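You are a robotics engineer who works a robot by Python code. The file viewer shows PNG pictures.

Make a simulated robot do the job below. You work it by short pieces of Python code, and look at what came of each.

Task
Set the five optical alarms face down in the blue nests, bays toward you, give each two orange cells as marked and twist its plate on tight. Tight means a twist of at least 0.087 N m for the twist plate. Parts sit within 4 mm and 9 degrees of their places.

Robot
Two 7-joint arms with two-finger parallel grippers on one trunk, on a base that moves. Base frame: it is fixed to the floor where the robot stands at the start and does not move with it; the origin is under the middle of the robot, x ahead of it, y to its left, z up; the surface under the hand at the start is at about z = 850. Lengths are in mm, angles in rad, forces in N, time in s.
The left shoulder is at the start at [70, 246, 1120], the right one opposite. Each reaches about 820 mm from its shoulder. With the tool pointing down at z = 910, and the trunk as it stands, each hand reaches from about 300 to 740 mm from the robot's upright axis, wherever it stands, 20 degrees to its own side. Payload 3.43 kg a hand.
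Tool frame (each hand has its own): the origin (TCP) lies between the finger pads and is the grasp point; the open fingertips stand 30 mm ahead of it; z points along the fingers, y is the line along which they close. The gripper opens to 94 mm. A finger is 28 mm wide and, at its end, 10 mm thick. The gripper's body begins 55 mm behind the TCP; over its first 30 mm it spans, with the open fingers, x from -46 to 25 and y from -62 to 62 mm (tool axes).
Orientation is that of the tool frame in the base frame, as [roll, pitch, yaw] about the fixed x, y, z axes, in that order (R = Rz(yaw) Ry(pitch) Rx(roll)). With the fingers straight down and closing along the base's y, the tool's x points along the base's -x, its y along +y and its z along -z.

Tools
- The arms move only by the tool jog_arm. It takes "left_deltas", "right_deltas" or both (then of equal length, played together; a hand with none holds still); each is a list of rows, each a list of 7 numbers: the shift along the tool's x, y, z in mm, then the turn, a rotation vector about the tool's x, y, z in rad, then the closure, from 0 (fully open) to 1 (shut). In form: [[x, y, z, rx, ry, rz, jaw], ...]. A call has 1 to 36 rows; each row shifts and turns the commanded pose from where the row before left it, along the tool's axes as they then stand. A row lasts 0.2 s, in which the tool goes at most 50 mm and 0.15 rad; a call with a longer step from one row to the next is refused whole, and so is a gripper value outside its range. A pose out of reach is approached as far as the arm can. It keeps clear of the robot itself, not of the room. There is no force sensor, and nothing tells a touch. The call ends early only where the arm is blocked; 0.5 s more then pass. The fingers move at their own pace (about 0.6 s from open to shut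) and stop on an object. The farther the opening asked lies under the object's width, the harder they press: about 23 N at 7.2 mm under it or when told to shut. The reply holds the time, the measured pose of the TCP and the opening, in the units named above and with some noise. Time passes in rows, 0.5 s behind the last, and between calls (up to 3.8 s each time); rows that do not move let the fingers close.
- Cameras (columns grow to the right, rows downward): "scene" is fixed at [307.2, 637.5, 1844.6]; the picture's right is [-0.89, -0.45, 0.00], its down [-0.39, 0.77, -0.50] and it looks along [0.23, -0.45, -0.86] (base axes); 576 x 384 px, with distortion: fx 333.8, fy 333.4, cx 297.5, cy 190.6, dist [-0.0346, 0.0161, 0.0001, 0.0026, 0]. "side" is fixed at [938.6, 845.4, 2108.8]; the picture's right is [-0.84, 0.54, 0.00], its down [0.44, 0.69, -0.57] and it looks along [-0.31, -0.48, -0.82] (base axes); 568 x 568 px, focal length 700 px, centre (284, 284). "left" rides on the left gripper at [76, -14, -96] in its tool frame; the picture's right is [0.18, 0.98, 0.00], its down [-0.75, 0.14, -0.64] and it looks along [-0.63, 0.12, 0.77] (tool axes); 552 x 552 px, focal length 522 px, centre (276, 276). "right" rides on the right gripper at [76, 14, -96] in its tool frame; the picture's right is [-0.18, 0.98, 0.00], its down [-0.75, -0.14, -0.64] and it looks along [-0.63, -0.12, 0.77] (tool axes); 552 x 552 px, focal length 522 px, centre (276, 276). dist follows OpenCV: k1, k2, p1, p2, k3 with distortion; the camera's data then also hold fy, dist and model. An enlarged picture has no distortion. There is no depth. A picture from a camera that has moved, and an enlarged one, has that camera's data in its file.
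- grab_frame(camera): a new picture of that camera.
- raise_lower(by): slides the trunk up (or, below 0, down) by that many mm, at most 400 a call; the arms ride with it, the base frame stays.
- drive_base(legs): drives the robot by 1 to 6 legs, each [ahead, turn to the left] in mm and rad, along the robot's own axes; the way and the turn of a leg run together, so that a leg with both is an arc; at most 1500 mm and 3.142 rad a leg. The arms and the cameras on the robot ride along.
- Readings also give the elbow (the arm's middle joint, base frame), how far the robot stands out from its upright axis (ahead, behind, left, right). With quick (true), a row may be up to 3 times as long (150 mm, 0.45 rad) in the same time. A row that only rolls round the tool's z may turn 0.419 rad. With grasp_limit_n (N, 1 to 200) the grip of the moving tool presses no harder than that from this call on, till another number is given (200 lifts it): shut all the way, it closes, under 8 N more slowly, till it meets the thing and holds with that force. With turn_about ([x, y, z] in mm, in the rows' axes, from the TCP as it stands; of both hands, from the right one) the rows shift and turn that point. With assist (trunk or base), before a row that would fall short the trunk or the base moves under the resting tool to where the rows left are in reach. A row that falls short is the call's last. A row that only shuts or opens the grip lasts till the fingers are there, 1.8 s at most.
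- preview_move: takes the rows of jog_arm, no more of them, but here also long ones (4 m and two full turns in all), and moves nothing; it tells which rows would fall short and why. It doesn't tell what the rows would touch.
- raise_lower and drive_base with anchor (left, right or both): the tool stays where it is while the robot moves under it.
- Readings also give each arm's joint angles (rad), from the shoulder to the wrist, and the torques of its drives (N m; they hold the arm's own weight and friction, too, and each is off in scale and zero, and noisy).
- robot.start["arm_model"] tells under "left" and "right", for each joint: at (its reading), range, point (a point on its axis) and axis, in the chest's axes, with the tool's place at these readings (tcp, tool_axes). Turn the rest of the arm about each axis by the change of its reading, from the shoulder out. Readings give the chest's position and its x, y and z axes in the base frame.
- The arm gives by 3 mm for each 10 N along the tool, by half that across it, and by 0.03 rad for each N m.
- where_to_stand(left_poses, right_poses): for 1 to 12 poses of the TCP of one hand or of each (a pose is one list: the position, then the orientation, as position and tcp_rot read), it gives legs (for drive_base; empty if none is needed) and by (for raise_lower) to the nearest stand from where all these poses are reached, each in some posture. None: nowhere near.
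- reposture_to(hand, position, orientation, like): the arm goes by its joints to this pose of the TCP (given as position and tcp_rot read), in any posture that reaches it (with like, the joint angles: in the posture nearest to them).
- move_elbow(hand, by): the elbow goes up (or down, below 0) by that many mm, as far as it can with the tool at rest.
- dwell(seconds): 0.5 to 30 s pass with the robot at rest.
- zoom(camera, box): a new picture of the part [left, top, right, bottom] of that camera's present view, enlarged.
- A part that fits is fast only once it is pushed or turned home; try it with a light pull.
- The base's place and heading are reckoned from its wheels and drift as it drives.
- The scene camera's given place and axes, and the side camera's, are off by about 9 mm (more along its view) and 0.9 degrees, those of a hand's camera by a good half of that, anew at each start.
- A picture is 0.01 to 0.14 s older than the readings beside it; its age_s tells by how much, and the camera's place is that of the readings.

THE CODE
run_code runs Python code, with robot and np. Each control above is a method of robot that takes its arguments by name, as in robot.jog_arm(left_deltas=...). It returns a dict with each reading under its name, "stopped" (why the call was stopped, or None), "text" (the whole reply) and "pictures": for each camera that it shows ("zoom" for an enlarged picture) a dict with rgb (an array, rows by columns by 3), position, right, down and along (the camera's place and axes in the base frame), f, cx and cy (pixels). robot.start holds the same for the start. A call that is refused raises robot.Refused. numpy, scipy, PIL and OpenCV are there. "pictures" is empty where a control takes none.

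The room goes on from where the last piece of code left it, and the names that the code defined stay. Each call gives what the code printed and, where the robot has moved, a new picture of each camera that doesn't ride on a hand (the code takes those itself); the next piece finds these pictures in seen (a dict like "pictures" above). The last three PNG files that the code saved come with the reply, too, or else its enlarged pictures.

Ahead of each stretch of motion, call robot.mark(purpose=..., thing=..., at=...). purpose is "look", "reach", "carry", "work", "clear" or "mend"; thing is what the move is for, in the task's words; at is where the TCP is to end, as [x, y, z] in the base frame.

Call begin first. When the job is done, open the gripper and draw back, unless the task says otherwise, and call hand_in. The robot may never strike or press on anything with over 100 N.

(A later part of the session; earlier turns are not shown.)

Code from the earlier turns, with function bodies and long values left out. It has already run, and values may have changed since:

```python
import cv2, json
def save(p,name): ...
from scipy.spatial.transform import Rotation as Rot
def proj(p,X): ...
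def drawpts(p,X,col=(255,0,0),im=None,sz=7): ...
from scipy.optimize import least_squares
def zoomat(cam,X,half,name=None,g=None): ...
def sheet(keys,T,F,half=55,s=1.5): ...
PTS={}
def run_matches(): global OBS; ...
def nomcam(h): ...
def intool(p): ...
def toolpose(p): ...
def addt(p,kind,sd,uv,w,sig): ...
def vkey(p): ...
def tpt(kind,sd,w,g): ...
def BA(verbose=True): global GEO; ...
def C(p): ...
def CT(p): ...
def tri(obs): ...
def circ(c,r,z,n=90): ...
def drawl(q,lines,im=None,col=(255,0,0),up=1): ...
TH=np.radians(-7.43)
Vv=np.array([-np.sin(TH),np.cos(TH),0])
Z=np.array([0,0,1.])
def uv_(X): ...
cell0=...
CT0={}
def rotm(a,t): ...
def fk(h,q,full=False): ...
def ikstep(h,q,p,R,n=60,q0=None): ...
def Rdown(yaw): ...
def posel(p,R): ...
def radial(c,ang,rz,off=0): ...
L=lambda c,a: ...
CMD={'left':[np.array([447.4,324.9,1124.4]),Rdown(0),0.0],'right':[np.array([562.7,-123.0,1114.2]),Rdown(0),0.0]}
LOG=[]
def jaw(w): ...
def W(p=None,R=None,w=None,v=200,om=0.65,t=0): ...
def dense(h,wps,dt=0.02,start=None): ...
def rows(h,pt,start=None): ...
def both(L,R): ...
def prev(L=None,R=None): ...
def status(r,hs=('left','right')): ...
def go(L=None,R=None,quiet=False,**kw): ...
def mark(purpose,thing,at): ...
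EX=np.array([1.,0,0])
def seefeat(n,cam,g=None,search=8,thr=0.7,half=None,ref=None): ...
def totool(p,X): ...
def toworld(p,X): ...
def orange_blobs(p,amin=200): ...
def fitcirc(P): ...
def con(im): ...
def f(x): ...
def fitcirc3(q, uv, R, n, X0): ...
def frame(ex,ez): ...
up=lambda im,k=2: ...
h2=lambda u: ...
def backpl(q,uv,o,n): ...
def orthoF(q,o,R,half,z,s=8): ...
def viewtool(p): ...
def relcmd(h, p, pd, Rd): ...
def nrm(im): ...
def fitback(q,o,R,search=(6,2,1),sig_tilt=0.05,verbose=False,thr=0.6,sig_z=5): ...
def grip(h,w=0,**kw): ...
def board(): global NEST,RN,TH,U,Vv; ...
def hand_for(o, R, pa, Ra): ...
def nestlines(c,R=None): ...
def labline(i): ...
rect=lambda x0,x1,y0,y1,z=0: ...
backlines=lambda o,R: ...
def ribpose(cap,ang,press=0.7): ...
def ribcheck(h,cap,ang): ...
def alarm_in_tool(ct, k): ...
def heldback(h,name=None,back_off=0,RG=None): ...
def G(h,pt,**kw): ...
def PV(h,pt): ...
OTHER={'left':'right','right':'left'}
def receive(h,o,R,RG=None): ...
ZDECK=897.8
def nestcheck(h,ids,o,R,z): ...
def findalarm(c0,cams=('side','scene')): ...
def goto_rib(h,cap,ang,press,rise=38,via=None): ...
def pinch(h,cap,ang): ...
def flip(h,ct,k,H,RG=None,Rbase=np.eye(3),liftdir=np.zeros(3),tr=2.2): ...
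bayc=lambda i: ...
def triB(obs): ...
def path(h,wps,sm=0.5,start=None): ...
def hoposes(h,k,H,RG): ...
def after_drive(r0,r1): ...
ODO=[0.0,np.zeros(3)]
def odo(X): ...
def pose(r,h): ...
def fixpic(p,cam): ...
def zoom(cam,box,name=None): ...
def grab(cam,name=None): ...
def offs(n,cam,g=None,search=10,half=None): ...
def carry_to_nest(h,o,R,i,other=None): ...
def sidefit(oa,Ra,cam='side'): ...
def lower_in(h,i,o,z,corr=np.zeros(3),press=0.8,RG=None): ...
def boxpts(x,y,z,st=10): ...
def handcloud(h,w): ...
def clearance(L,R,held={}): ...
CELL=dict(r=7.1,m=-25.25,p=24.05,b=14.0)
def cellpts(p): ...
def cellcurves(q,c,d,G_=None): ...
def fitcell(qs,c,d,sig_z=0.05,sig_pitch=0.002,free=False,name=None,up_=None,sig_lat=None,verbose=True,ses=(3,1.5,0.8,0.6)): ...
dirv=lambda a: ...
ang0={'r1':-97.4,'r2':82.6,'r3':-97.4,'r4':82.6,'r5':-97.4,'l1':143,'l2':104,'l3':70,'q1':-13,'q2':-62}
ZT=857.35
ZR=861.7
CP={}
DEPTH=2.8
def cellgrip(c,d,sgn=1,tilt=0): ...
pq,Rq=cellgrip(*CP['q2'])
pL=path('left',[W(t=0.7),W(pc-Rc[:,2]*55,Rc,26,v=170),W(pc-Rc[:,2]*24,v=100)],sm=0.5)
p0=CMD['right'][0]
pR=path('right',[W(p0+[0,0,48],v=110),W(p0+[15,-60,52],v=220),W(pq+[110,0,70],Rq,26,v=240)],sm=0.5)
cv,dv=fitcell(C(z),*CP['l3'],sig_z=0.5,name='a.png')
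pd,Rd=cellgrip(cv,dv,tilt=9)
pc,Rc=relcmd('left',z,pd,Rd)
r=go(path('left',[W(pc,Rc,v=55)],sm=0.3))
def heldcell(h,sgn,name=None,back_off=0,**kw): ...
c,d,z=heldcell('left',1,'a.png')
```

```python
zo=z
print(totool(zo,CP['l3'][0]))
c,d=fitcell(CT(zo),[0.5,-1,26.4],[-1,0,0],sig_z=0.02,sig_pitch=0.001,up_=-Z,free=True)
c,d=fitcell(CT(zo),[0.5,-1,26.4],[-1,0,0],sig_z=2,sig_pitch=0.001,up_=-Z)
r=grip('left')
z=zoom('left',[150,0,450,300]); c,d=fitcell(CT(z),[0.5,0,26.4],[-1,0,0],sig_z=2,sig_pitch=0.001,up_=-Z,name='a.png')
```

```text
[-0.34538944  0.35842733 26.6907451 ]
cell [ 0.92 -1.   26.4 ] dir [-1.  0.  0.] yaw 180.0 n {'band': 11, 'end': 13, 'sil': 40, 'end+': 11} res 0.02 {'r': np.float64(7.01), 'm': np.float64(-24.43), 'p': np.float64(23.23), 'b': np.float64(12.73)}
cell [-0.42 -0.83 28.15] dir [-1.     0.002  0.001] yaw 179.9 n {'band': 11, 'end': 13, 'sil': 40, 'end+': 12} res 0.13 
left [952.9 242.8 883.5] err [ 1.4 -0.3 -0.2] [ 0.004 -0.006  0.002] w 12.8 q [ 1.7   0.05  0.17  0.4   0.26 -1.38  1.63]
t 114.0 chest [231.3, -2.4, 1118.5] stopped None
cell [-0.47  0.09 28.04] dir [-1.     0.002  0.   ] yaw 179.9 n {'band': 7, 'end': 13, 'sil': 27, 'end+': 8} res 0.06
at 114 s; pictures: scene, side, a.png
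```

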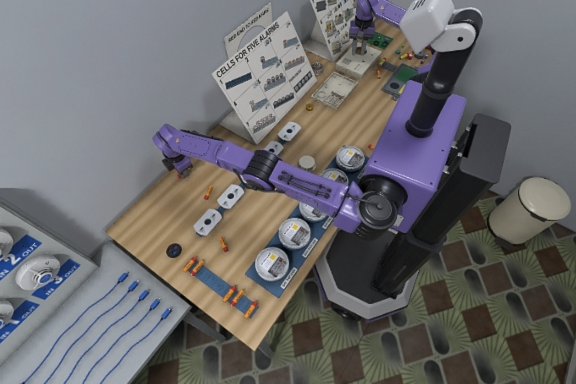

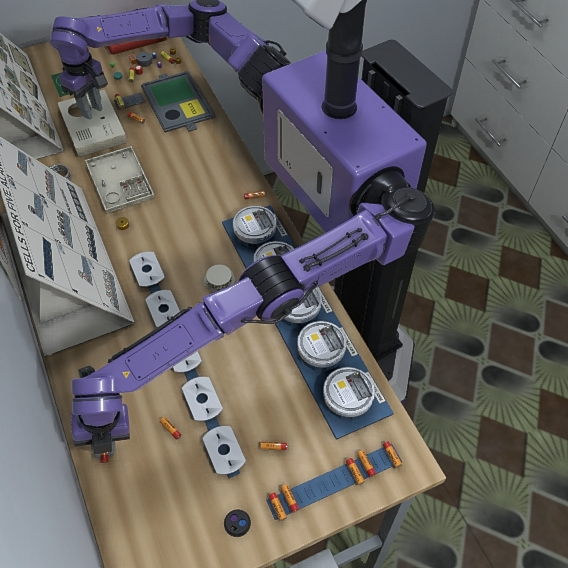

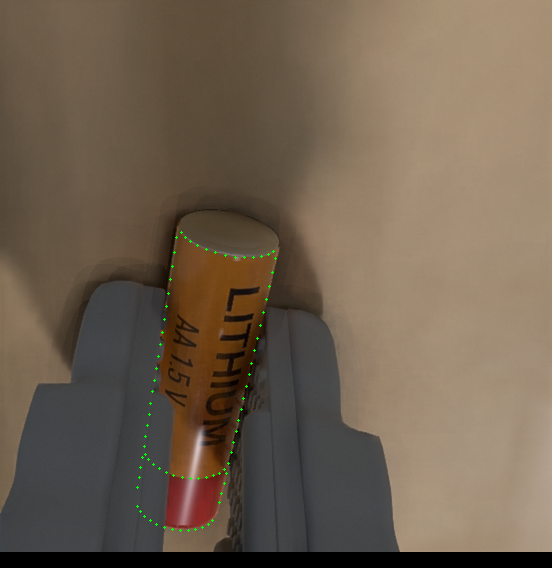

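```python
AL={i:[np.r_[NEST[i][:2],ZDECK],RN.copy()] for i in NEST}
SLOT={'o':(-28.05,1),'i':(-12.75,-1)}
def slotpose(i,s,yawsgn=1,h=0):
    o,R=AL[i]; x,sg=SLOT[s]; Rt=R@Rdown(yawsgn*np.pi/2); return o+R@[x,1.4*sg,30.8+h],Rt
Db=np.array([115.,0,0])
def pvseq(h,seq,D=np.zeros(3)):
    pt=[[np.array(p)+D,R,CMD[h][2]] for p,R in seq]; t=robot.preview_move(**{h+'_deltas':rows(h,pt)})['text']; print(t)
upz=lambda pr,dz:(pr[0]+[0,0,dz],pr[1])
gl2_=cellgrip(*CP['l2'],tilt=9); gr5=cellgrip(*CP['r5'],-1); gl1=cellgrip(*CP['l1'],-1); gr1=cellgrip(*CP['r1'],-1)
pvseq('left',[upz(slotpose(4,'o'),40),slotpose(4,'o'),upz(slotpose(4,'o'),40),upz(gl1,60),gl1,upz(gl1,60),upz(slotpose(4,'i'),30),slotpose(4,'i'),upz(gl2_,60),gl2_,upz(slotpose(3,'o'),30),slotpose(3,'o',h=-3)],Db)
pvseq('left',[upz(slotpose(3,'o'),40),upz(gr5,60),gr5,upz(slotpose(2,'o'),30),slotpose(2,'o',h=-3),upz(gr1,60),gr1,upz(slotpose(1,'o'),30),slotpose(1,'o'),(PTS['pl1']+[0,0,25],Rdown(TH+np.pi/2))],Db)
gq2=cellgrip(*CP['q2']); gq1=cellgrip(*CP['q1'],-1); gq1b=cellgrip(*CP['q1'],1)
pvseq('right',[upz(gq2,40),gq2,upz(gq2,70),upz(slotpose(5,'i',-1),30),slotpose(5,'i',-1),upz(gq1,70),gq1,upz(gq1,70),upz(slotpose(5,'o',-1),30),slotpose(5,'o',-1),(PTS['pl5']+[0,0,60],Rdown(TH-np.pi/2)),(PTS['pl5']+[0,0,25],Rdown(TH-np.pi/2))],Db)
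pvseq('right',[upz(slotpose(5,'i',-1),30),upz(gq1b,70),gq1b,upz(gq1b,70),upz(slotpose(5,'o',1),30),slotpose(5,'o',1)],Db)
```

```text
every row is in reach
every row is in reach
right hand would fall short: row 6, 7, 8, 9 (row 6: joint 4 at its end (1 is at the shoulder); short by 42.0 mm and 0.628 rad; another posture of the arm reaches the last pose; with assist the robot looks for a place from which the rows are in reach)
right hand would fall short: row 2, 3, 4, 5, 6 (row 2: joint 4 at its end (1 is at the shoulder); short by 40.0 mm and 0.454 rad; another posture of the arm reaches the last pose; with assist the robot looks for a place from which the rows are in reach)
at 114 s; pictures: scene, side
```

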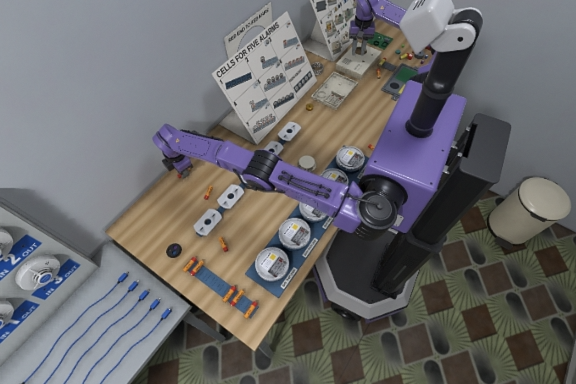

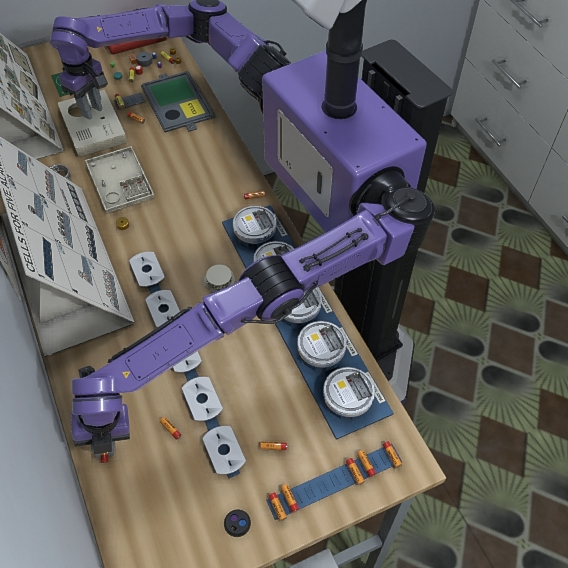

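```python
pvseq('left',[upz(slotpose(5,'o'),40),slotpose(5,'o',h=-3),upz(slotpose(5,'o'),30),upz(gq1,70),gq1,upz(gq1,70),upz(slotpose(4,'i'),30),slotpose(4,'i')],Db)
pvseq('right',[upz(gq2,40),gq2,upz(gq2,70),upz(slotpose(5,'i',-1),30),slotpose(5,'i',-1,-3),(PTS['pl5']+[0,0,60],Rdown(TH-np.pi/2)),(PTS['pl5']+[0,0,25],Rdown(TH-np.pi/2))],Db)
```

```text
left hand would fall short: row 4, 5, 6, 7 (row 4: the arm would meet the robot's body; short by 89.0 mm and 1.082 rad; another posture of the arm reaches the last pose; with assist the robot looks for a place from which the rows are in reach)
every row is in reach
at 114 s; pictures: scene, side
```

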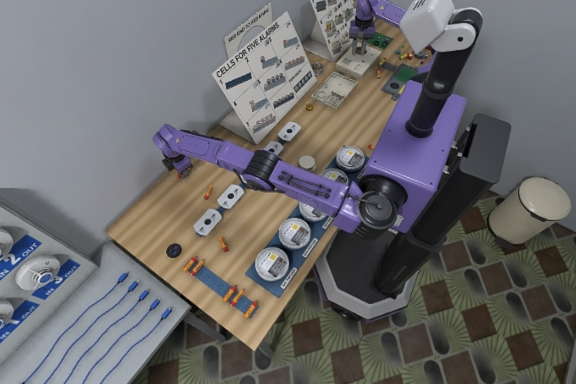

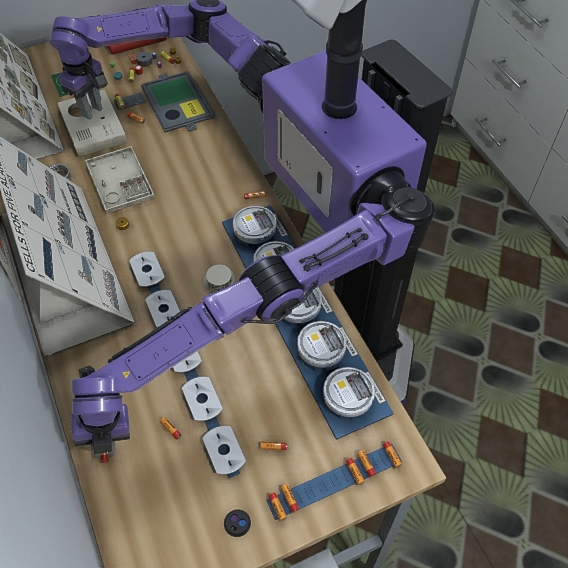

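```python
def newbase(b,leg):
    d,t=leg; return b+(np.array([d,0,0]) if t==0 else d/t*np.array([np.sin(t),1-np.cos(t),0])),t
bcur=odo([231.2,-2.4,0]); bcur[2]=0; LEG=[-138,-0.10]; bn,tn=newbase(bcur,LEG); print(bn)
def tocur(pr): return bcur+rotm(Z,-tn)@(np.array(pr[0])-bn),rotm(Z,-tn)@pr[1]
def pv2(h,seq): pvseq(h,[tocur(s) for s in seq])
pv2('left',[upz(slotpose(4,'o'),40),slotpose(4,'o'),upz(slotpose(4,'o'),40),upz(gl1,60),gl1,upz(gl1,60),upz(slotpose(4,'i'),30),slotpose(4,'i'),upz(gl2_,60),gl2_,upz(slotpose(3,'o'),30),slotpose(3,'o',h=-3)])
pv2('left',[upz(slotpose(3,'o'),40),upz(gr5,60),gr5,upz(slotpose(2,'o'),30),slotpose(2,'o',h=-3),upz(gr1,60),gr1,upz(slotpose(1,'o'),30),slotpose(1,'o'),(PTS['pl1']+[0,0,25],Rdown(TH+np.pi/2))])
pv2('right',[upz(gq2,40),gq2,upz(gq2,70),upz(slotpose(5,'i',-1),30),slotpose(5,'i',-1),upz(gq1,70),gq1,upz(gq1,70),upz(slotpose(5,'o',-1),30),slotpose(5,'o',-1),(PTS['pl5']+[0,0,60],Rdown(TH-np.pi/2)),(PTS['pl5']+[0,0,25],Rdown(TH-np.pi/2))])
pv2('right',[upz(slotpose(5,'i',-1),30),upz(gq1b,70),gq1b,upz(gq1b,70),upz(slotpose(5,'o',1),30),slotpose(5,'o',1)])
ph,Rh=tocur(upz(slotpose(4,'o'),35)); print(ph); pvseq('left',[(CMD['left'][0]+[-5,0,60],CMD['left'][1]),(ph,Rh)])
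print(bn+rotm(Z,tn)@(CMD['right'][0]-bcur),gq2[0])
```

```text
[94.92988503  5.79425192  0.        ]
every row is in reach
every row is in reach
every row is in reach
right hand would fall short: row 5, 6 (row 5: joint 7 at its end (1 is at the shoulder); short by 33.0 mm and 0.524 rad; another posture of the arm reaches the last pose; with assist the robot looks for a place from which the rows are in reach)
[568.57339107  86.97975802 963.6       ]
every row is in reach
[ 431.96852069 -590.21604479  954.56943078] [ 517.55659062 -560.48500923  884.56943078]
at 114 s; pictures: scene, side
```

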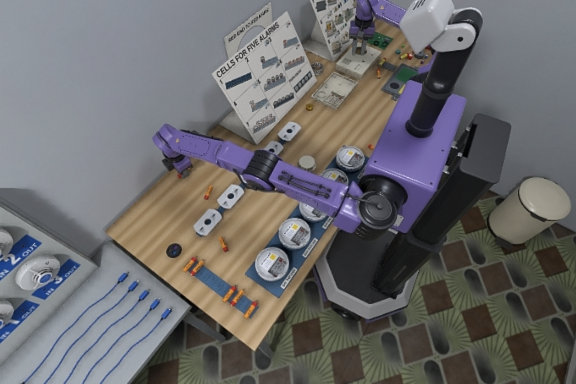

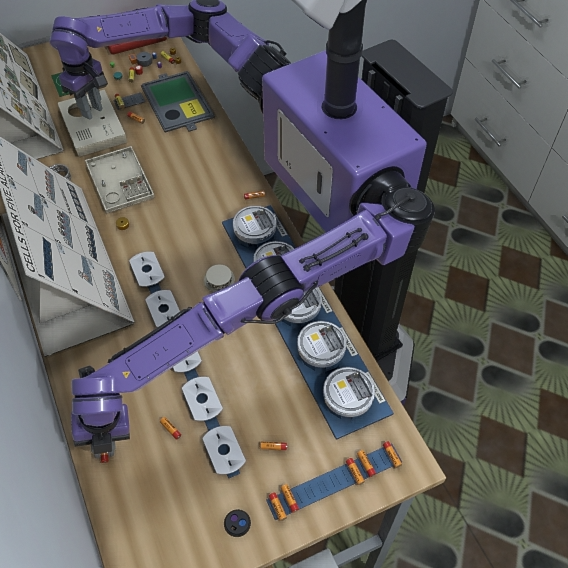

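```python
p0,R0,_=CMD['left']
pL=path('left',[W(p0-R0[:,2]*30,v=80),W(p0+[-45,0,75],v=170),W(ph,Rh,v=230)],sm=0.5)
assert prev(pL).startswith('every'); mark('carry','orange cell',slotpose(4,'o')[0]); r0=go(pL); assert r0['left_grip_width']>11
r1=robot.drive_base(legs=[LEG]); print(r1['stopped'],r1['robot x, y, heading'])
after_drive(r0,r1); status(r1)
gl=grab('left','a.png'); gr=grab('right','b.png')
z=zoom('left',[150,0,450,300]); c,d=fitcell(CT(z),[0.5,0,26.4],[-1,0,0],sig_z=2,sig_pitch=0.001,up_=-Z)
zoomat('side',CMD['left'][0]-[0,0,35],55,'c.png')
```

```text
rows 15 every row is in reach
left [569.9  87.7 962.7] err [ 1.3  0.7 -0.9] [ 0.001 -0.003  0.002] w 12.8 q [ 2.96 -0.05  0.54  2.3   0.12 -0.76  2.35]
t 117.6 chest [231.2, -2.5, 1118.9] stopped None
None [96.6, 2.7, -0.103]
left [444.3  60.1 961.9] err [ 1.   1.7 -1.7] [0.002 0.002 0.003] w 12.8 q [ 2.96 -0.05  0.54  2.3   0.12 -0.76  2.35]
right [ 432.8 -592.6  954.2] err [-2.9 -0.9 -0.4] [ 0.007  0.003 -0.001] w 26.4 q [ 2.43  1.76  0.89  1.73  0.68  2.2  -2.75]
t 119.6 chest [98.7, 3.8, 1119.2] stopped None
cell [-0.34  0.18 28.12] dir [-1.     0.001  0.   ] yaw 179.9 n {'band': 6, 'end': 12, 'sil': 16, 'end+': 6} res 0.05
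at 120 s; pictures: scene, side, a.png, b.png, c.png
```

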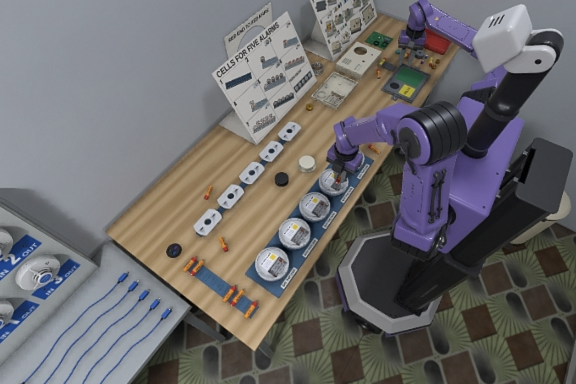

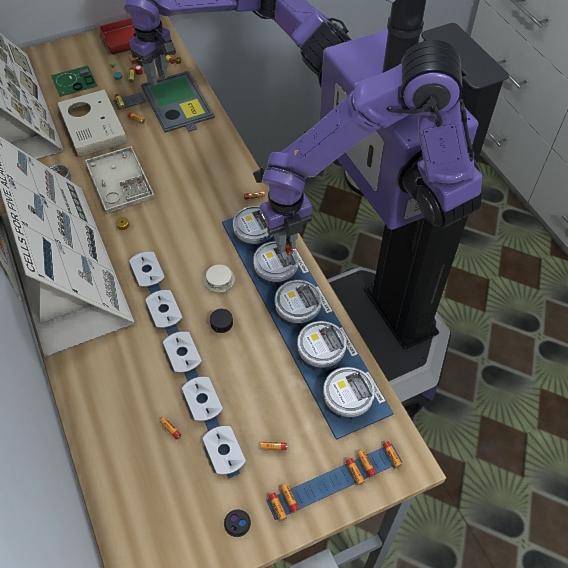

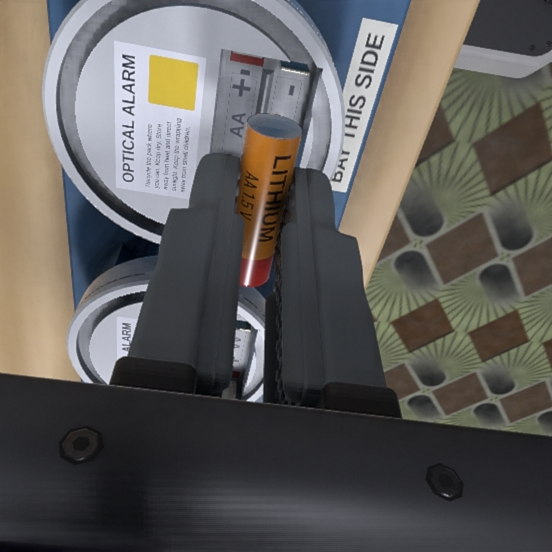

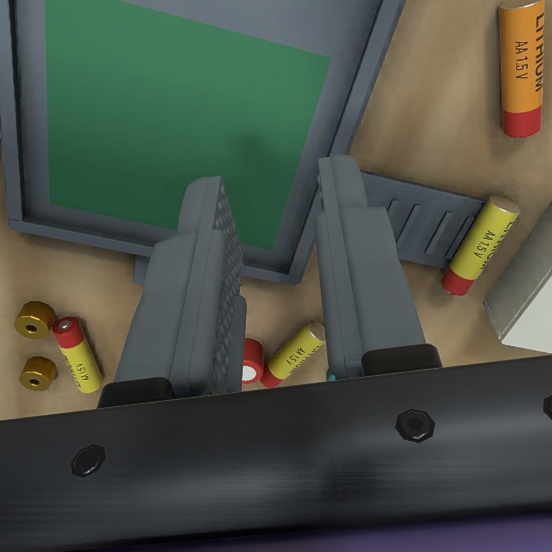

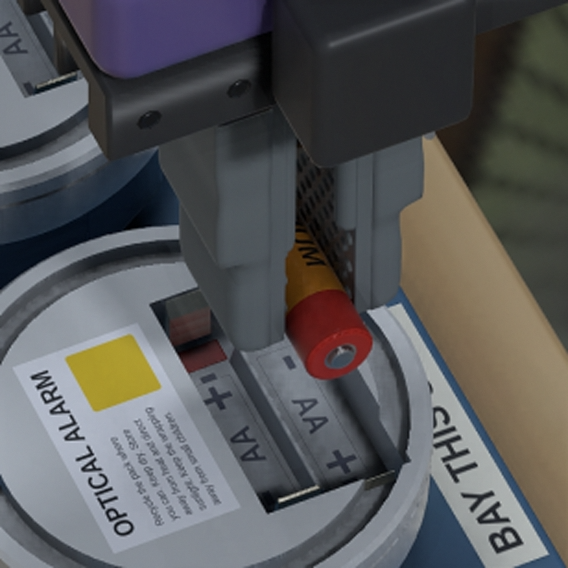

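```python
for i in AL:
    o,R=sidefit(np.r_[NEST[i][:2],ZDECK],RN); AL[i]=[o,R]; print(i,np.round((o-NEST[i])@RN,1))
def seeback(h,i,g=None,sig_z=2):
    o,R=AL[i]; z=zoomat(h,o+R@[5,0,0],48,g=g); o_,R_=fitback(C(z),o,R,sig_tilt=0.004,sig_z=sig_z,verbose=True,search=(8,2,1)); return o_,R_,z
o4,R4,z4b=seeback('left',4,gl); print('left sees',o4-AL[4][0])
zq=zoom('right',[400,0,552,152]); cq,dq=fitcell(C(zq),*CP['q2'],sig_z=0.5,ses=(5,3,1.5,0.8,0.6),name='a.png'); print('right sees',cq-CP['q2'][0])
# corrected left view, then fit the held cell from three cameras
def shiftview(q,o_seen,R_seen,o_true,R_true):
    Rd=R_true@R_seen.T; q=dict(q); q['position']=o_true+Rd@(q['position']-o_seen)
    for k in('right','down','along'): q[k]=Rd@q[k]
    return q
zc=zoom('left',[150,50,400,300]); ql=shiftview(C(zc),o4,R4,*AL[4])
cw=AL[4][0]+AL[4][1]@R4.T@(toworld(zc,[0.3,0,27.3])-o4)
zs1=zoomat('side',cw,40); zs2=zoomat('scene',cw,40)
cf,df=fitcell([ql,C(zs1),C(zs2)],cw,Vv,sig_z=3,sig_pitch=0.01,free=True,name='b.png')
print('in tool',totool(zc,o4+R4@AL[4][1].T@(cf-AL[4][0])))
```

```text
fitback n 16 res 0.022 shift [-0.15  0.14  0.01] [ 0.   -0.02 -0.27]
1 [-0.2  0.1 21.5]
fitback n 17 res 0.027 shift [ 0.31 -1.61  0.02] [-0.02 -0.02 -0.24]
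2 [ 0.3 -1.6 21.5]
fitback n 16 res 0.016 shift [-0.28 -0.06 -0.03] [ 0.02 -0.01 -0.03]
3 [-0.3 -0.1 21.5]
fitback n 16 res 0.023 shift [-1.03  0.02 -0.04] [ 0.04 -0.01  0.1 ]
4 [-1.   0.  21.5]
fitback n 16 res 0.022 shift [ 0.18 -0.53 -0.  ] [ 0.01 -0.03 -0.01]
5 [ 0.2 -0.5 21.5]
fitback n 15 res 0.022 shift [ 2.77 -0.93 -0.55] [0.07 0.15 0.15]
left sees [ 2.631228   -1.27440035 -0.55428808]
cell [ 519.97 -561.81  857.62] dir [ 0.407 -0.913 -0.005] yaw -66.0 n {'band': 13, 'sil': 33, 'end+': 13, 'end': 10} res 0.06 
right sees [ 2.40982733 -1.32014687  0.24655145]
cell [442.74  59.08 934.71] dir [0.138 0.99  0.002] yaw 82.1 n {'band': 27, 'end': 12, 'sil': 46, 'end+': 6} res 0.07 {'r': np.float64(6.9), 'm': np.float64(-24.72), 'p': np.float64(23.52), 'b': np.float64(13.0)}
in tool [ 0.34192247 -0.04810712 26.9859406 ]
at 120 s; pictures: a.png, b.png
```

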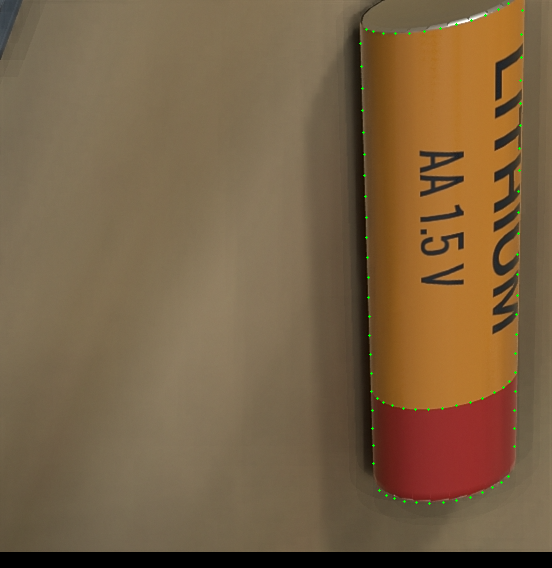

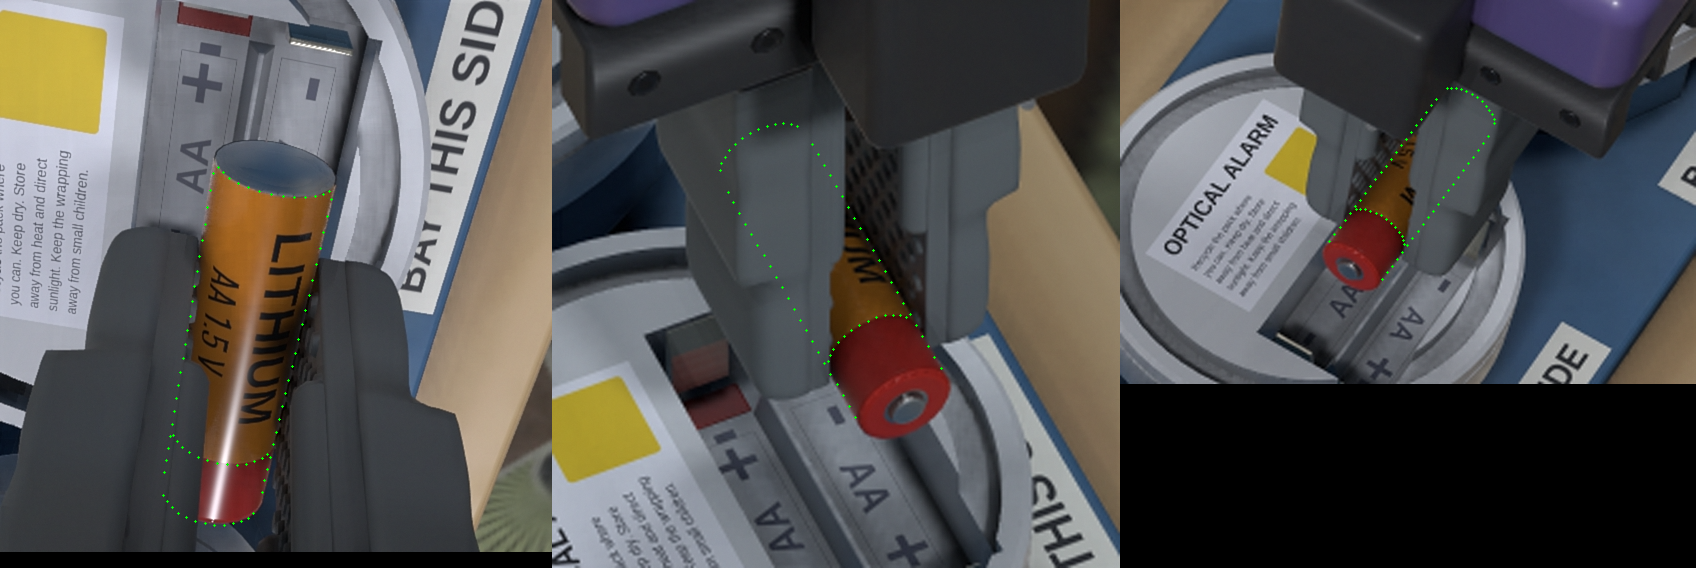

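```python
CELL.update(r=6.95,m=-24.95,p=23.4,b=12.7)
def cell_target(o,R,s,c,d,h=0.7):
    # tool pose that puts the held cell (c,d in tool) over slot s with fingertips h above the deck
    x,sg=SLOT[s]; dd=R[:,1]*sg; sx=np.sign(d[0]); ex=dd*sx; ez=-R[:,2]; Rt=frame(ex,ez)
    Rt=Rt@rotm(Z,-np.arctan2(d[1]*sx,d[0]*sx))
    return o+R@[x,1.4*sg,30+h-c[2]]-Rt@c,Rt
def cell_err(h,i,s,c,d):
    o,R,z=seeback(h,i); cw=(toworld(z,c)-o)@R; dw=(viewtool(z)[1]@d)@R; tip=(toworld(z,[0,0,30])-o)@R
    x,sg=SLOT[s]; e=cw-[x,1.4*sg,0]; print('cell off slot',np.round(e,2),'dir',np.round(dw,3),'tips above deck',round(tip[2],2)); return e,tip[2],o,R,z
ch=np.array([0.15,0,27.2]); dh=np.array([-1.,0,0])
pd,Rd=cell_target(o4,R4,'o',ch,dh); pc,Rc=relcmd('left',z4b,pd,Rd)
dt=np.array([-2.5,1.3,0]); ODO[1]=ODO[1]+dt
for h,e in (('left',[1,1.5,-0.8]),('right',[-2,-0.6,0])):
    CMD[h][0]=CMD[h][0]+dt+e
    if h=='left': pc=pc+dt+e
r=go(path('left',[W(pc+[0,0,12],Rc,v=90),W(pc,v=40)],sm=0.3))
e,th_,o,R,z=cell_err('left',4,'o',ch,dh)
zoom('left',[130,50,430,350],'a.png'); zoomat('side',bayc(4)+[0,0,10],45,'b.png')
```

```text
left [434.8  60.4 928.2] err [-1.2 -1.5 -1.4] [ 0.004 -0.003  0.002] w 12.8 q [ 2.88 -0.12  0.54  2.32  0.09 -0.63  2.32]
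t 120.9 chest [96.4, 5.2, 1118.6] stopped None
fitback n 15 res 0.021 shift [ 0.02 -1.12 -0.64] [0.03 0.17 0.56]
cell off slot [-0.5  -0.09  3.29] dir [0.005 1.    0.001] tips above deck 0.49
at 121 s; pictures: scene, side, a.png, b.png
```

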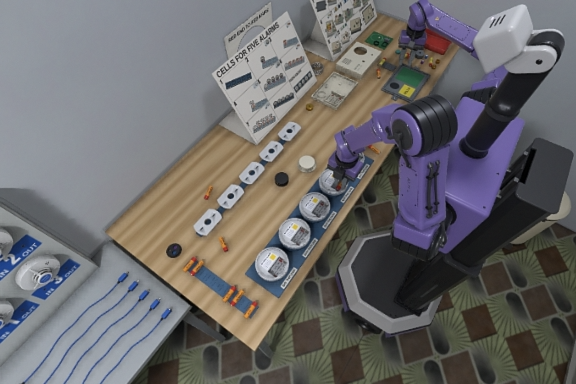

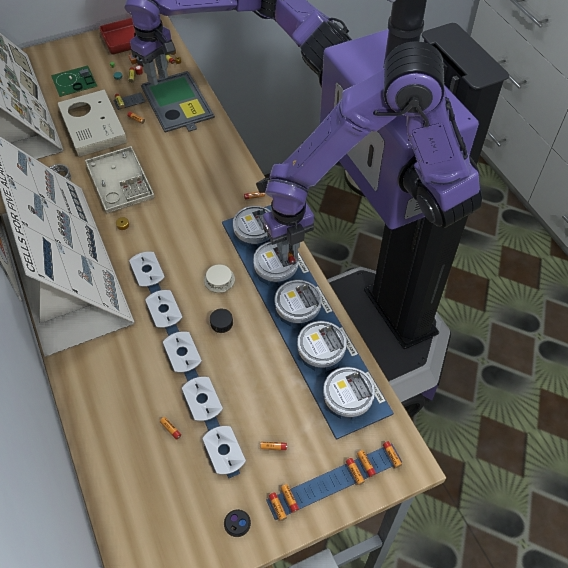

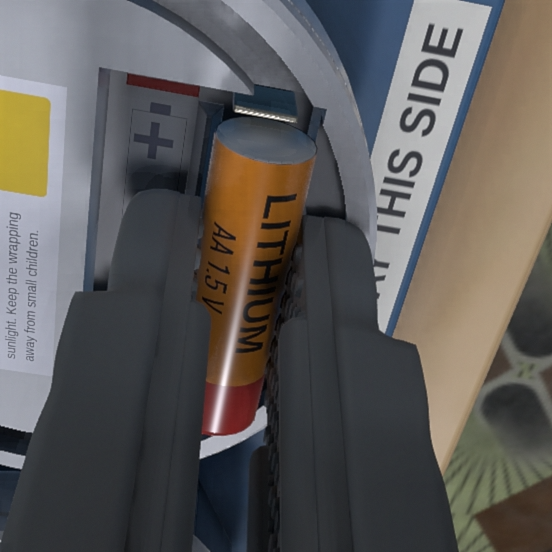

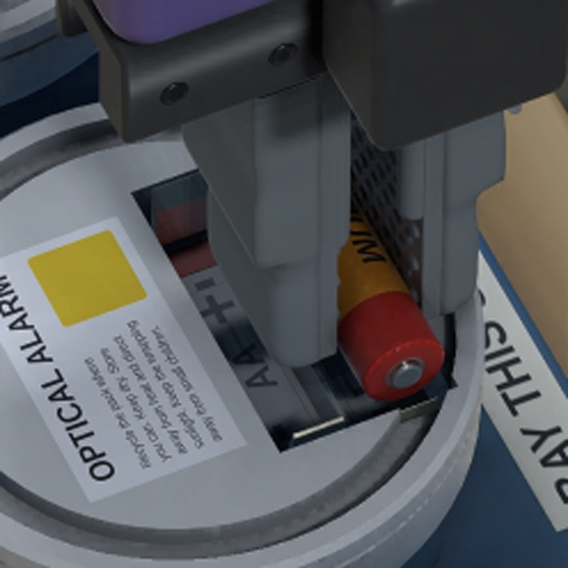

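```python
mark('carry','orange cell',CMD['left'][0])
r=grip('left',20)
zr=zoom('left',[130,50,430,350],'a.png'); zs1=zoomat('side',bayc(4)+[0,0,5],45,'b.png'); zs2=zoomat('scene',bayc(4)+[0,0,5],45,'c.png')
```

```text
left [434.9  60.2 928.1] err [-1.1 -1.7 -1.5] [ 0.004 -0.003  0.002] w 20.3 q [ 2.88 -0.12  0.54  2.32  0.09 -0.63  2.32]
t 121.4 chest [96.4, 5.2, 1118.6] stopped None
at 121 s; pictures: scene, side, a.png, b.png, c.png
```

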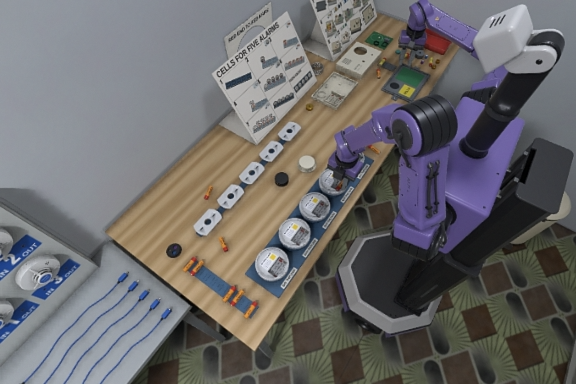

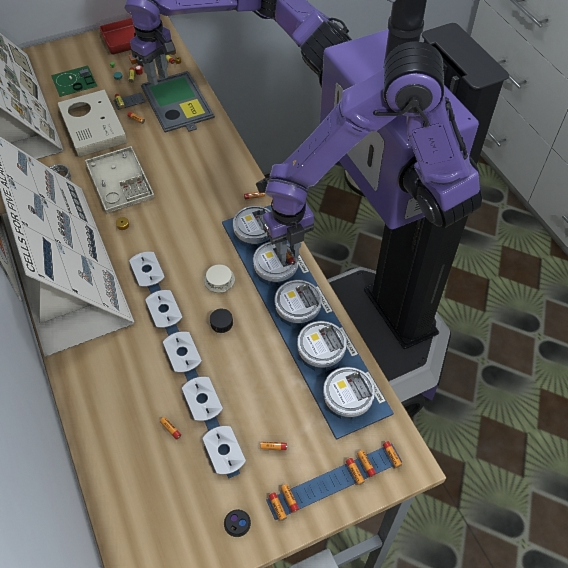

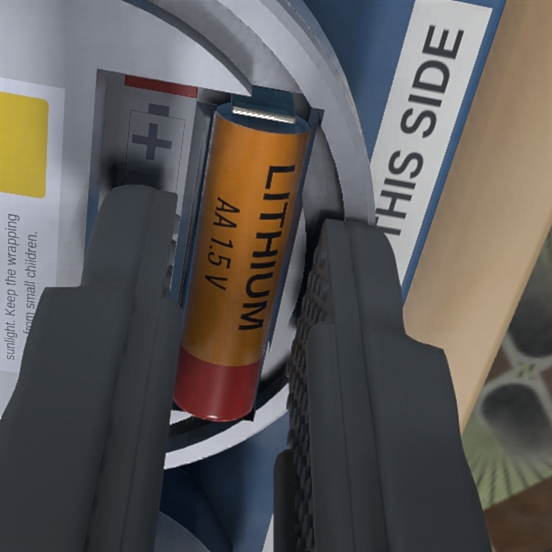

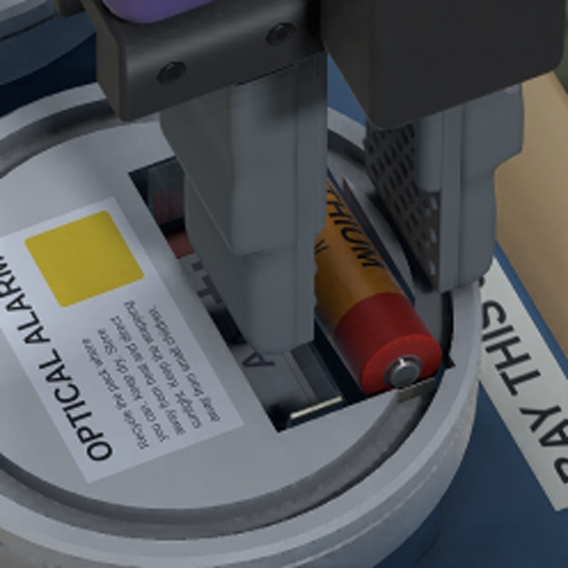

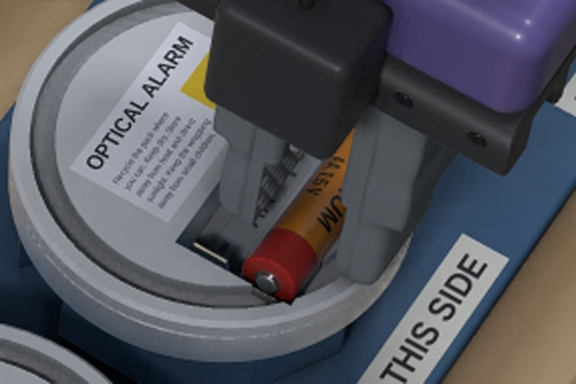

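```python
def inbay(h,i,s,guess=(0,0),name=None,seen=None,sig_pitch=0.2,sig_z=5):
    o,R,z=seen or seeback(h,i); x,sg=SLOT[s]
    g=o+R@[x,1.3*sg,guess[0]]; zc=zoomat(h,g,34)
    c,d=fitcell(C(zc),g,R@[0,sg,guess[1]],sig_z=sig_z,sig_pitch=sig_pitch,name=name,verbose=True,ses=(4,2,1,0.6))
    cb=(c-o)@R; db=d@R; print('in bay',np.round(cb,2),np.round(db,3)); return cb,db
sv=seeback('left',4); cb,db=inbay('left',4,'o',(0,0),'a.png',sv)
o,R,z=sv
def presspose(o,R,s,Rt_now,depth):
    x={'o':-23.0,'i':-17.8}[s]; sg=SLOT[s][1]; sx=np.sign(Rt_now[:,0]@R[:,1]); Rt=frame(R[:,1]*sx,-R[:,2])
    return o+R@[x,0*sg,30-depth],Rt
pd,Rd=presspose(o,R,'o',viewtool(z)[1],2.0); pp,Rp=relcmd('left',z,pd,Rd); p0=CMD['left'][0]
mark('work','orange cell',pp)
r=go(path('left',[W(p0+[0,0,13],v=60)],sm=0.2)+[[p0+[0,0,13],CMD['left'][1],1.0]])
r=go(path('left',[W(pp+[0,0,14],Rp,v=50),W(pp-[0,0,1.5],v=25)],sm=0.3)); print(r['left_joint torques'],LOG[-2][1]['left_joint torques'])
o,R,z=seeback('left',4); print('tips',(toworld(z,[0,0,30])-o)@R)
zoom('left',[130,50,430,350],'b.png'); zoomat('side',bayc(4)+[0,0,5],45,'c.png')
```

```text
fitback n 15 res 0.014 shift [ 0.29 -1.15 -0.5 ] [-0.07  0.14  0.62]
cell [436.67  60.2  892.56] dir [0.126 0.979 0.161] yaw 82.7 n {'band': 13, 'sil': 25, 'end+': 11, 'end': 12} res 0.03 
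in bay [-28.54   3.02  -4.75] [0.01  0.987 0.161]
left [435.7  60.  940.7] err [-0.3 -1.9 -1.9] [ 0.002 -0.002  0.004] w 0.1 q [ 2.92 -0.09  0.54  2.32  0.11 -0.68  2.33]
t 122.7 chest [96.4, 5.3, 1118.6] stopped None
left [439.7  58.8 926.6] err [-1.8 -1.1  0.8] [ 0.005 -0.003 -0.003] w 0.1 q [ 2.87 -0.13  0.52  2.3   0.1  -0.63  2.31]
t 124.2 chest [96.3, 5.1, 1118.7] stopped None
[6.61, 4.35, -0.19, -4.41, -0.16, -0.08, 0.11] [7.15, 4.21, 0.3, -5.86, -0.04, -0.09, 0.15]
fitback n 17 res 0.017 shift [ 0.32  0.91 -0.72] [0.04 0.12 0.65]
tips [-23.60473804   0.92818875  -1.62599995]
at 124 s; pictures: scene, side, a.png, b.png, c.png
```

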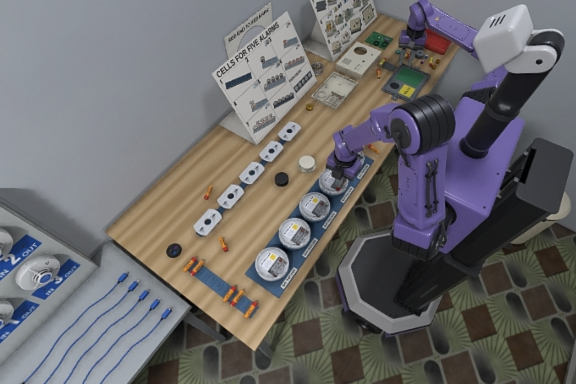

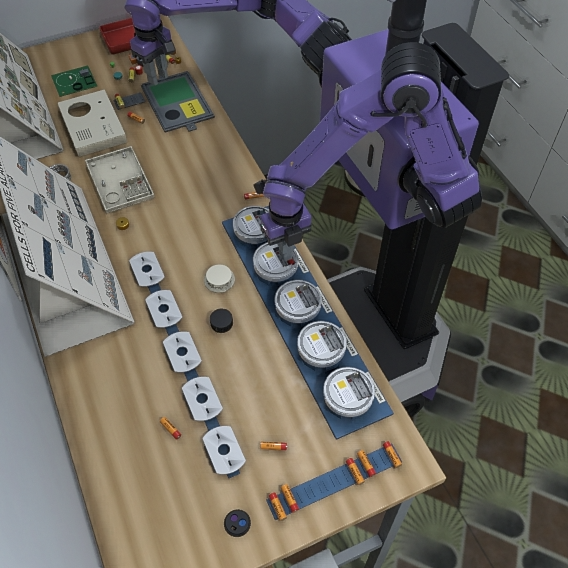

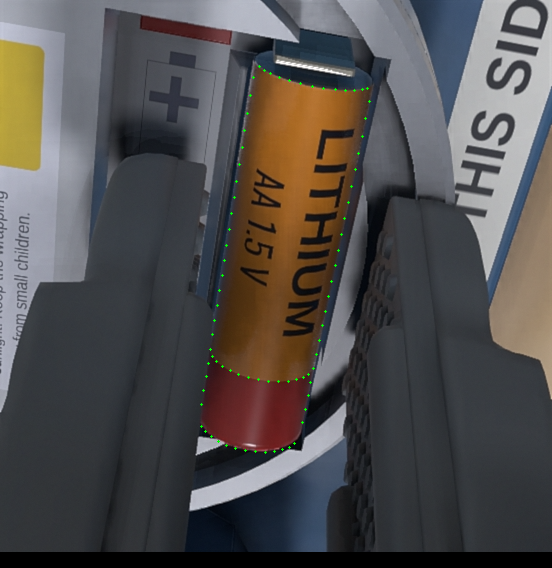

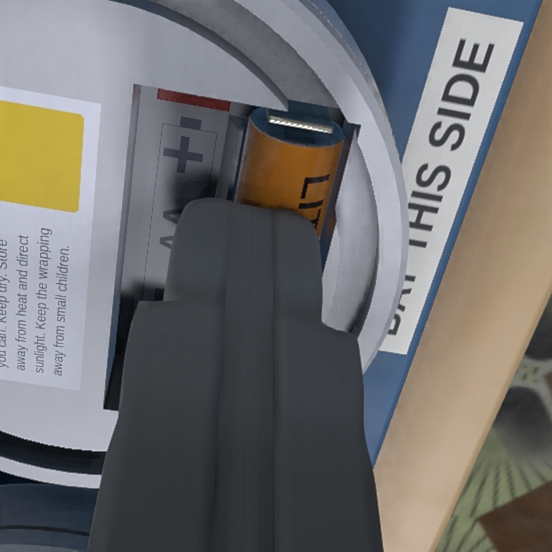

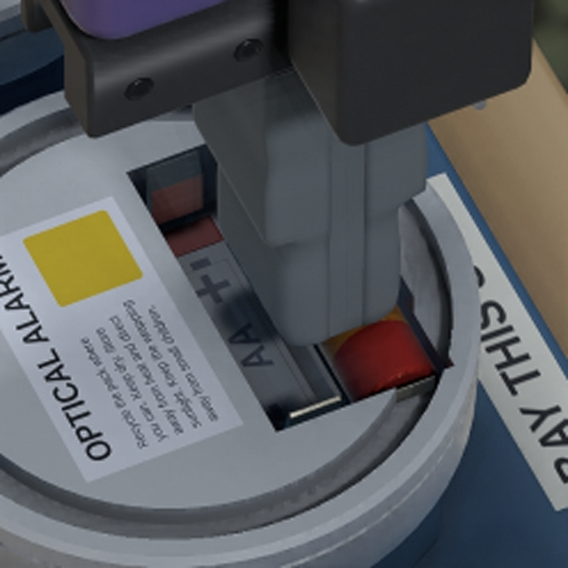

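```python
DEPTH=3.0
def goto_cell(h,k,sgn,tilt=0,w=26,hover=0,other=None,rise=32,ztr=962,via=None):
    pc,Rc=cellgrip(*CP[k],sgn,tilt); p0=CMD[h][0]; p1=p0+[0,0,rise]; pu=pc-Rc[:,2]*48
    dv_=pu-p1; L_=np.linalg.norm(dv_[:2]); p2=p1+dv_*min(0.4,45/L_); p2[2]=max(p2[2],ztr)
    wp=[W(p1,v=110),W(p2,v=220)]+(via or [])+[W(pu,Rc,w,v=250,om=0.7)]
    wp+=[W(pc-Rc[:,2]*hover,v=100)] if hover else [W(pc-Rc[:,2]*12,v=110),W(pc,v=50)]
    d={h:path(h,wp,sm=0.4),OTHER[h]:other}
    assert prev(d['left'],d['right']).startswith('every'); mark('reach','orange cell',pc); return go(d['left'],d['right'])
def seecell(h,k,name='a.png',sig_z=0.5):
    z=zoomat(h,CP[k][0],38); c,d=fitcell(C(z),*CP[k],sig_z=sig_z,name=name,ses=(4,2,1,0.6)); ct=totool(z,c); dt=viewtool(z)[1].T@d
    print('in tool',np.round(ct,2),np.round(dt,3)); return c,d,z,ct,dt
def sidecheck(i,slots,name='b.png'):
    o,R=AL[i]; z=zoomat('side',bayc(i),42); o,R=sidefit(o,R); ims=None
    for s in slots:
        x,sg=SLOT[s]; c,d=fitcell(C(z),o+R@[x,1.1*sg,-8.7],R[:,1]*sg,sig_z=3,sig_pitch=0.1,sig_lat=0.3,verbose=True,ses=(2,1,0.6)); print(i,s,np.round((c-o)@R,1),np.round(d@R,3))
    save(z,name)
r=goto_cell('left','l1',-1)
c,d,z,ct,dt=seecell('left','l1'); sidecheck(4,'o')
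```

```text
rows 23 every row is in reach
left [681.5 403.4 883.5] err [-1.5 -0.1 -1.1] [-0.002 -0.001 -0.001] w 26.1 q [ 2.25  0.88  0.37  1.4  -0.63 -1.26 -0.05]
t 129.2 chest [96.5, 5.4, 1118.9] stopped None
cell [680.9  406.62 857.22] dir [-0.822  0.57   0.005] yaw 145.2 n {'band': 13, 'sil': 43, 'end': 12} res 0.07 
in tool [ 2.26  0.59 25.8 ] [ 1.    -0.004 -0.008]
fitback n 16 res 0.021 shift [ 0.41 -0.32  0.03] [-0.03 -0.    0.54]
cell [437.38  61.05 890.49] dir [ 0.121  0.993 -0.006] yaw 83.0 n {'band': 11, 'end': 13, 'sil': 18} res 0.03 
4 o [-28.1   3.1  -7.3] [ 0.003  1.    -0.006]
at 129 s; pictures: scene, side, a.png, b.png
```

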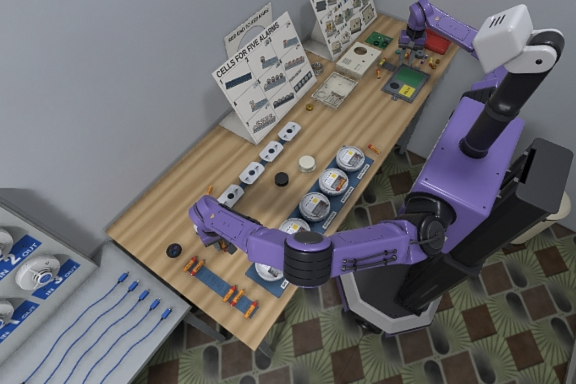

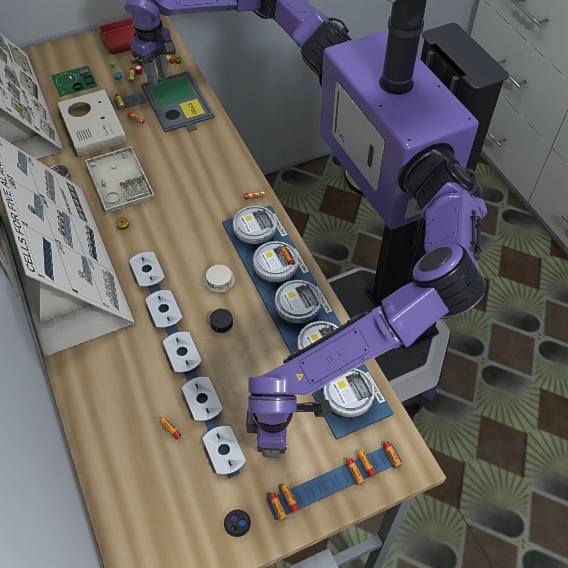

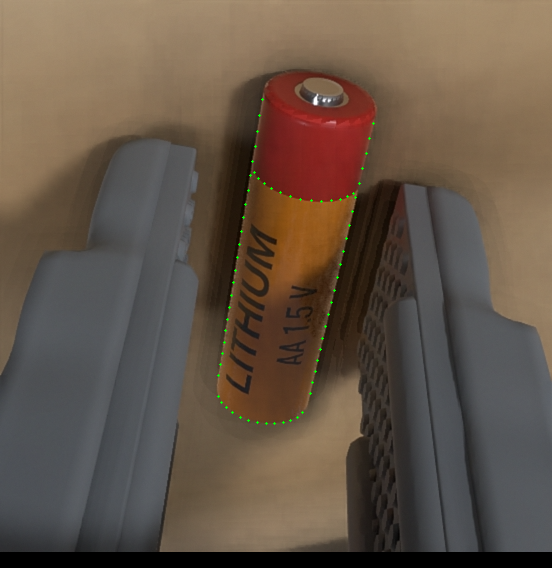

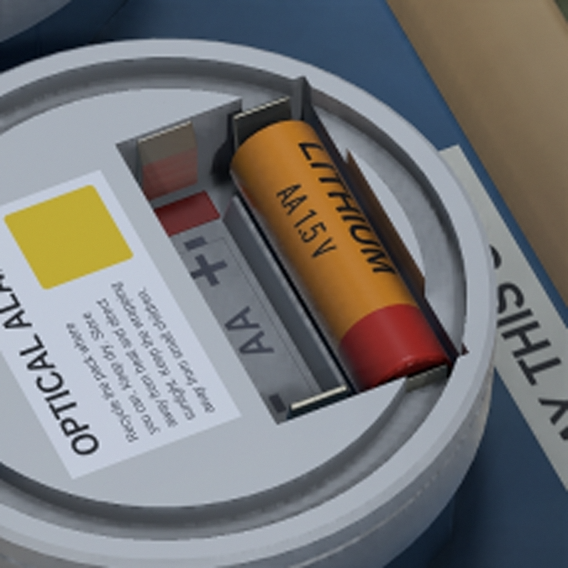

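```python
def baycheck(i,slots,name='b.png',cams=('side','scene')):
    o,R=AL[i]; qs=[]; zs=[]
    for cam in cams:
        o_,R_=sidefit(o,R,cam); z=zoomat(cam,bayc(i)+[0,0,4],40); zs.append(z); qs.append(shiftview(C(z),o_,R_,np.zeros(3),np.eye(3)))
        if cam=='side': AL[i]=[o_,R_]
    for s in slots:
        x,sg=SLOT[s]; c,d=fitcell(qs,[x,1.5*sg,-8.5],[0,sg,0],sig_z=3,sig_pitch=0.1,verbose=True,ses=(2,1,0.6),name=name); print('  alarm',i,s,np.round(c,1),np.round(d,3))
baycheck(4,'o')
ctl,dtl=ct.copy(),dt.copy()
r=grip('left'); assert 12<r['left_grip_width']<14
def regrasp_fit(h,ct,sgn,name='a.png'):
    z=zoom(h,[150,0,450,300] if h=='left' else [100,0,400,300])
    c,d=fitcell(CT(z),[ct[0],0,ct[2]],[-sgn,0,0],sig_z=0.15,sig_pitch=0.004,up_=-Z,name=name,ses=(2,1,0.6)); return c,d
ch,dh=regrasp_fit('left',ct,-1)
```

```text
fitback n 16 res 0.02 shift [ 0.41 -0.32  0.03] [-0.03 -0.    0.54]
fitback n 16 res 0.017 shift [ 0.59 -0.31  0.03] [-0.04 -0.01  0.49]
cell [-28.51   1.88  -8.85] dir [ 0.003  1.    -0.005] yaw 89.8 n {'band': 22, 'end': 26, 'sil': 42} res 0.05 
  alarm 4 o [-28.5   1.9  -8.8] [ 0.003  1.    -0.005]
left [681.5 403.4 883.4] err [-1.5 -0.1 -1.2] [-0.002 -0.001 -0.001] w 13.7 q [ 2.24  0.88  0.37  1.4  -0.63 -1.26 -0.05]
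t 129.7 chest [96.5, 5.5, 1118.9] stopped None
cell [ 1.83 -0.09 25.78] dir [ 1.    -0.005 -0.002] yaw -0.3 n {'band': 12, 'sil': 24, 'end': 0} res 0.04
at 130 s; pictures: scene, side, b.png, a.png
```

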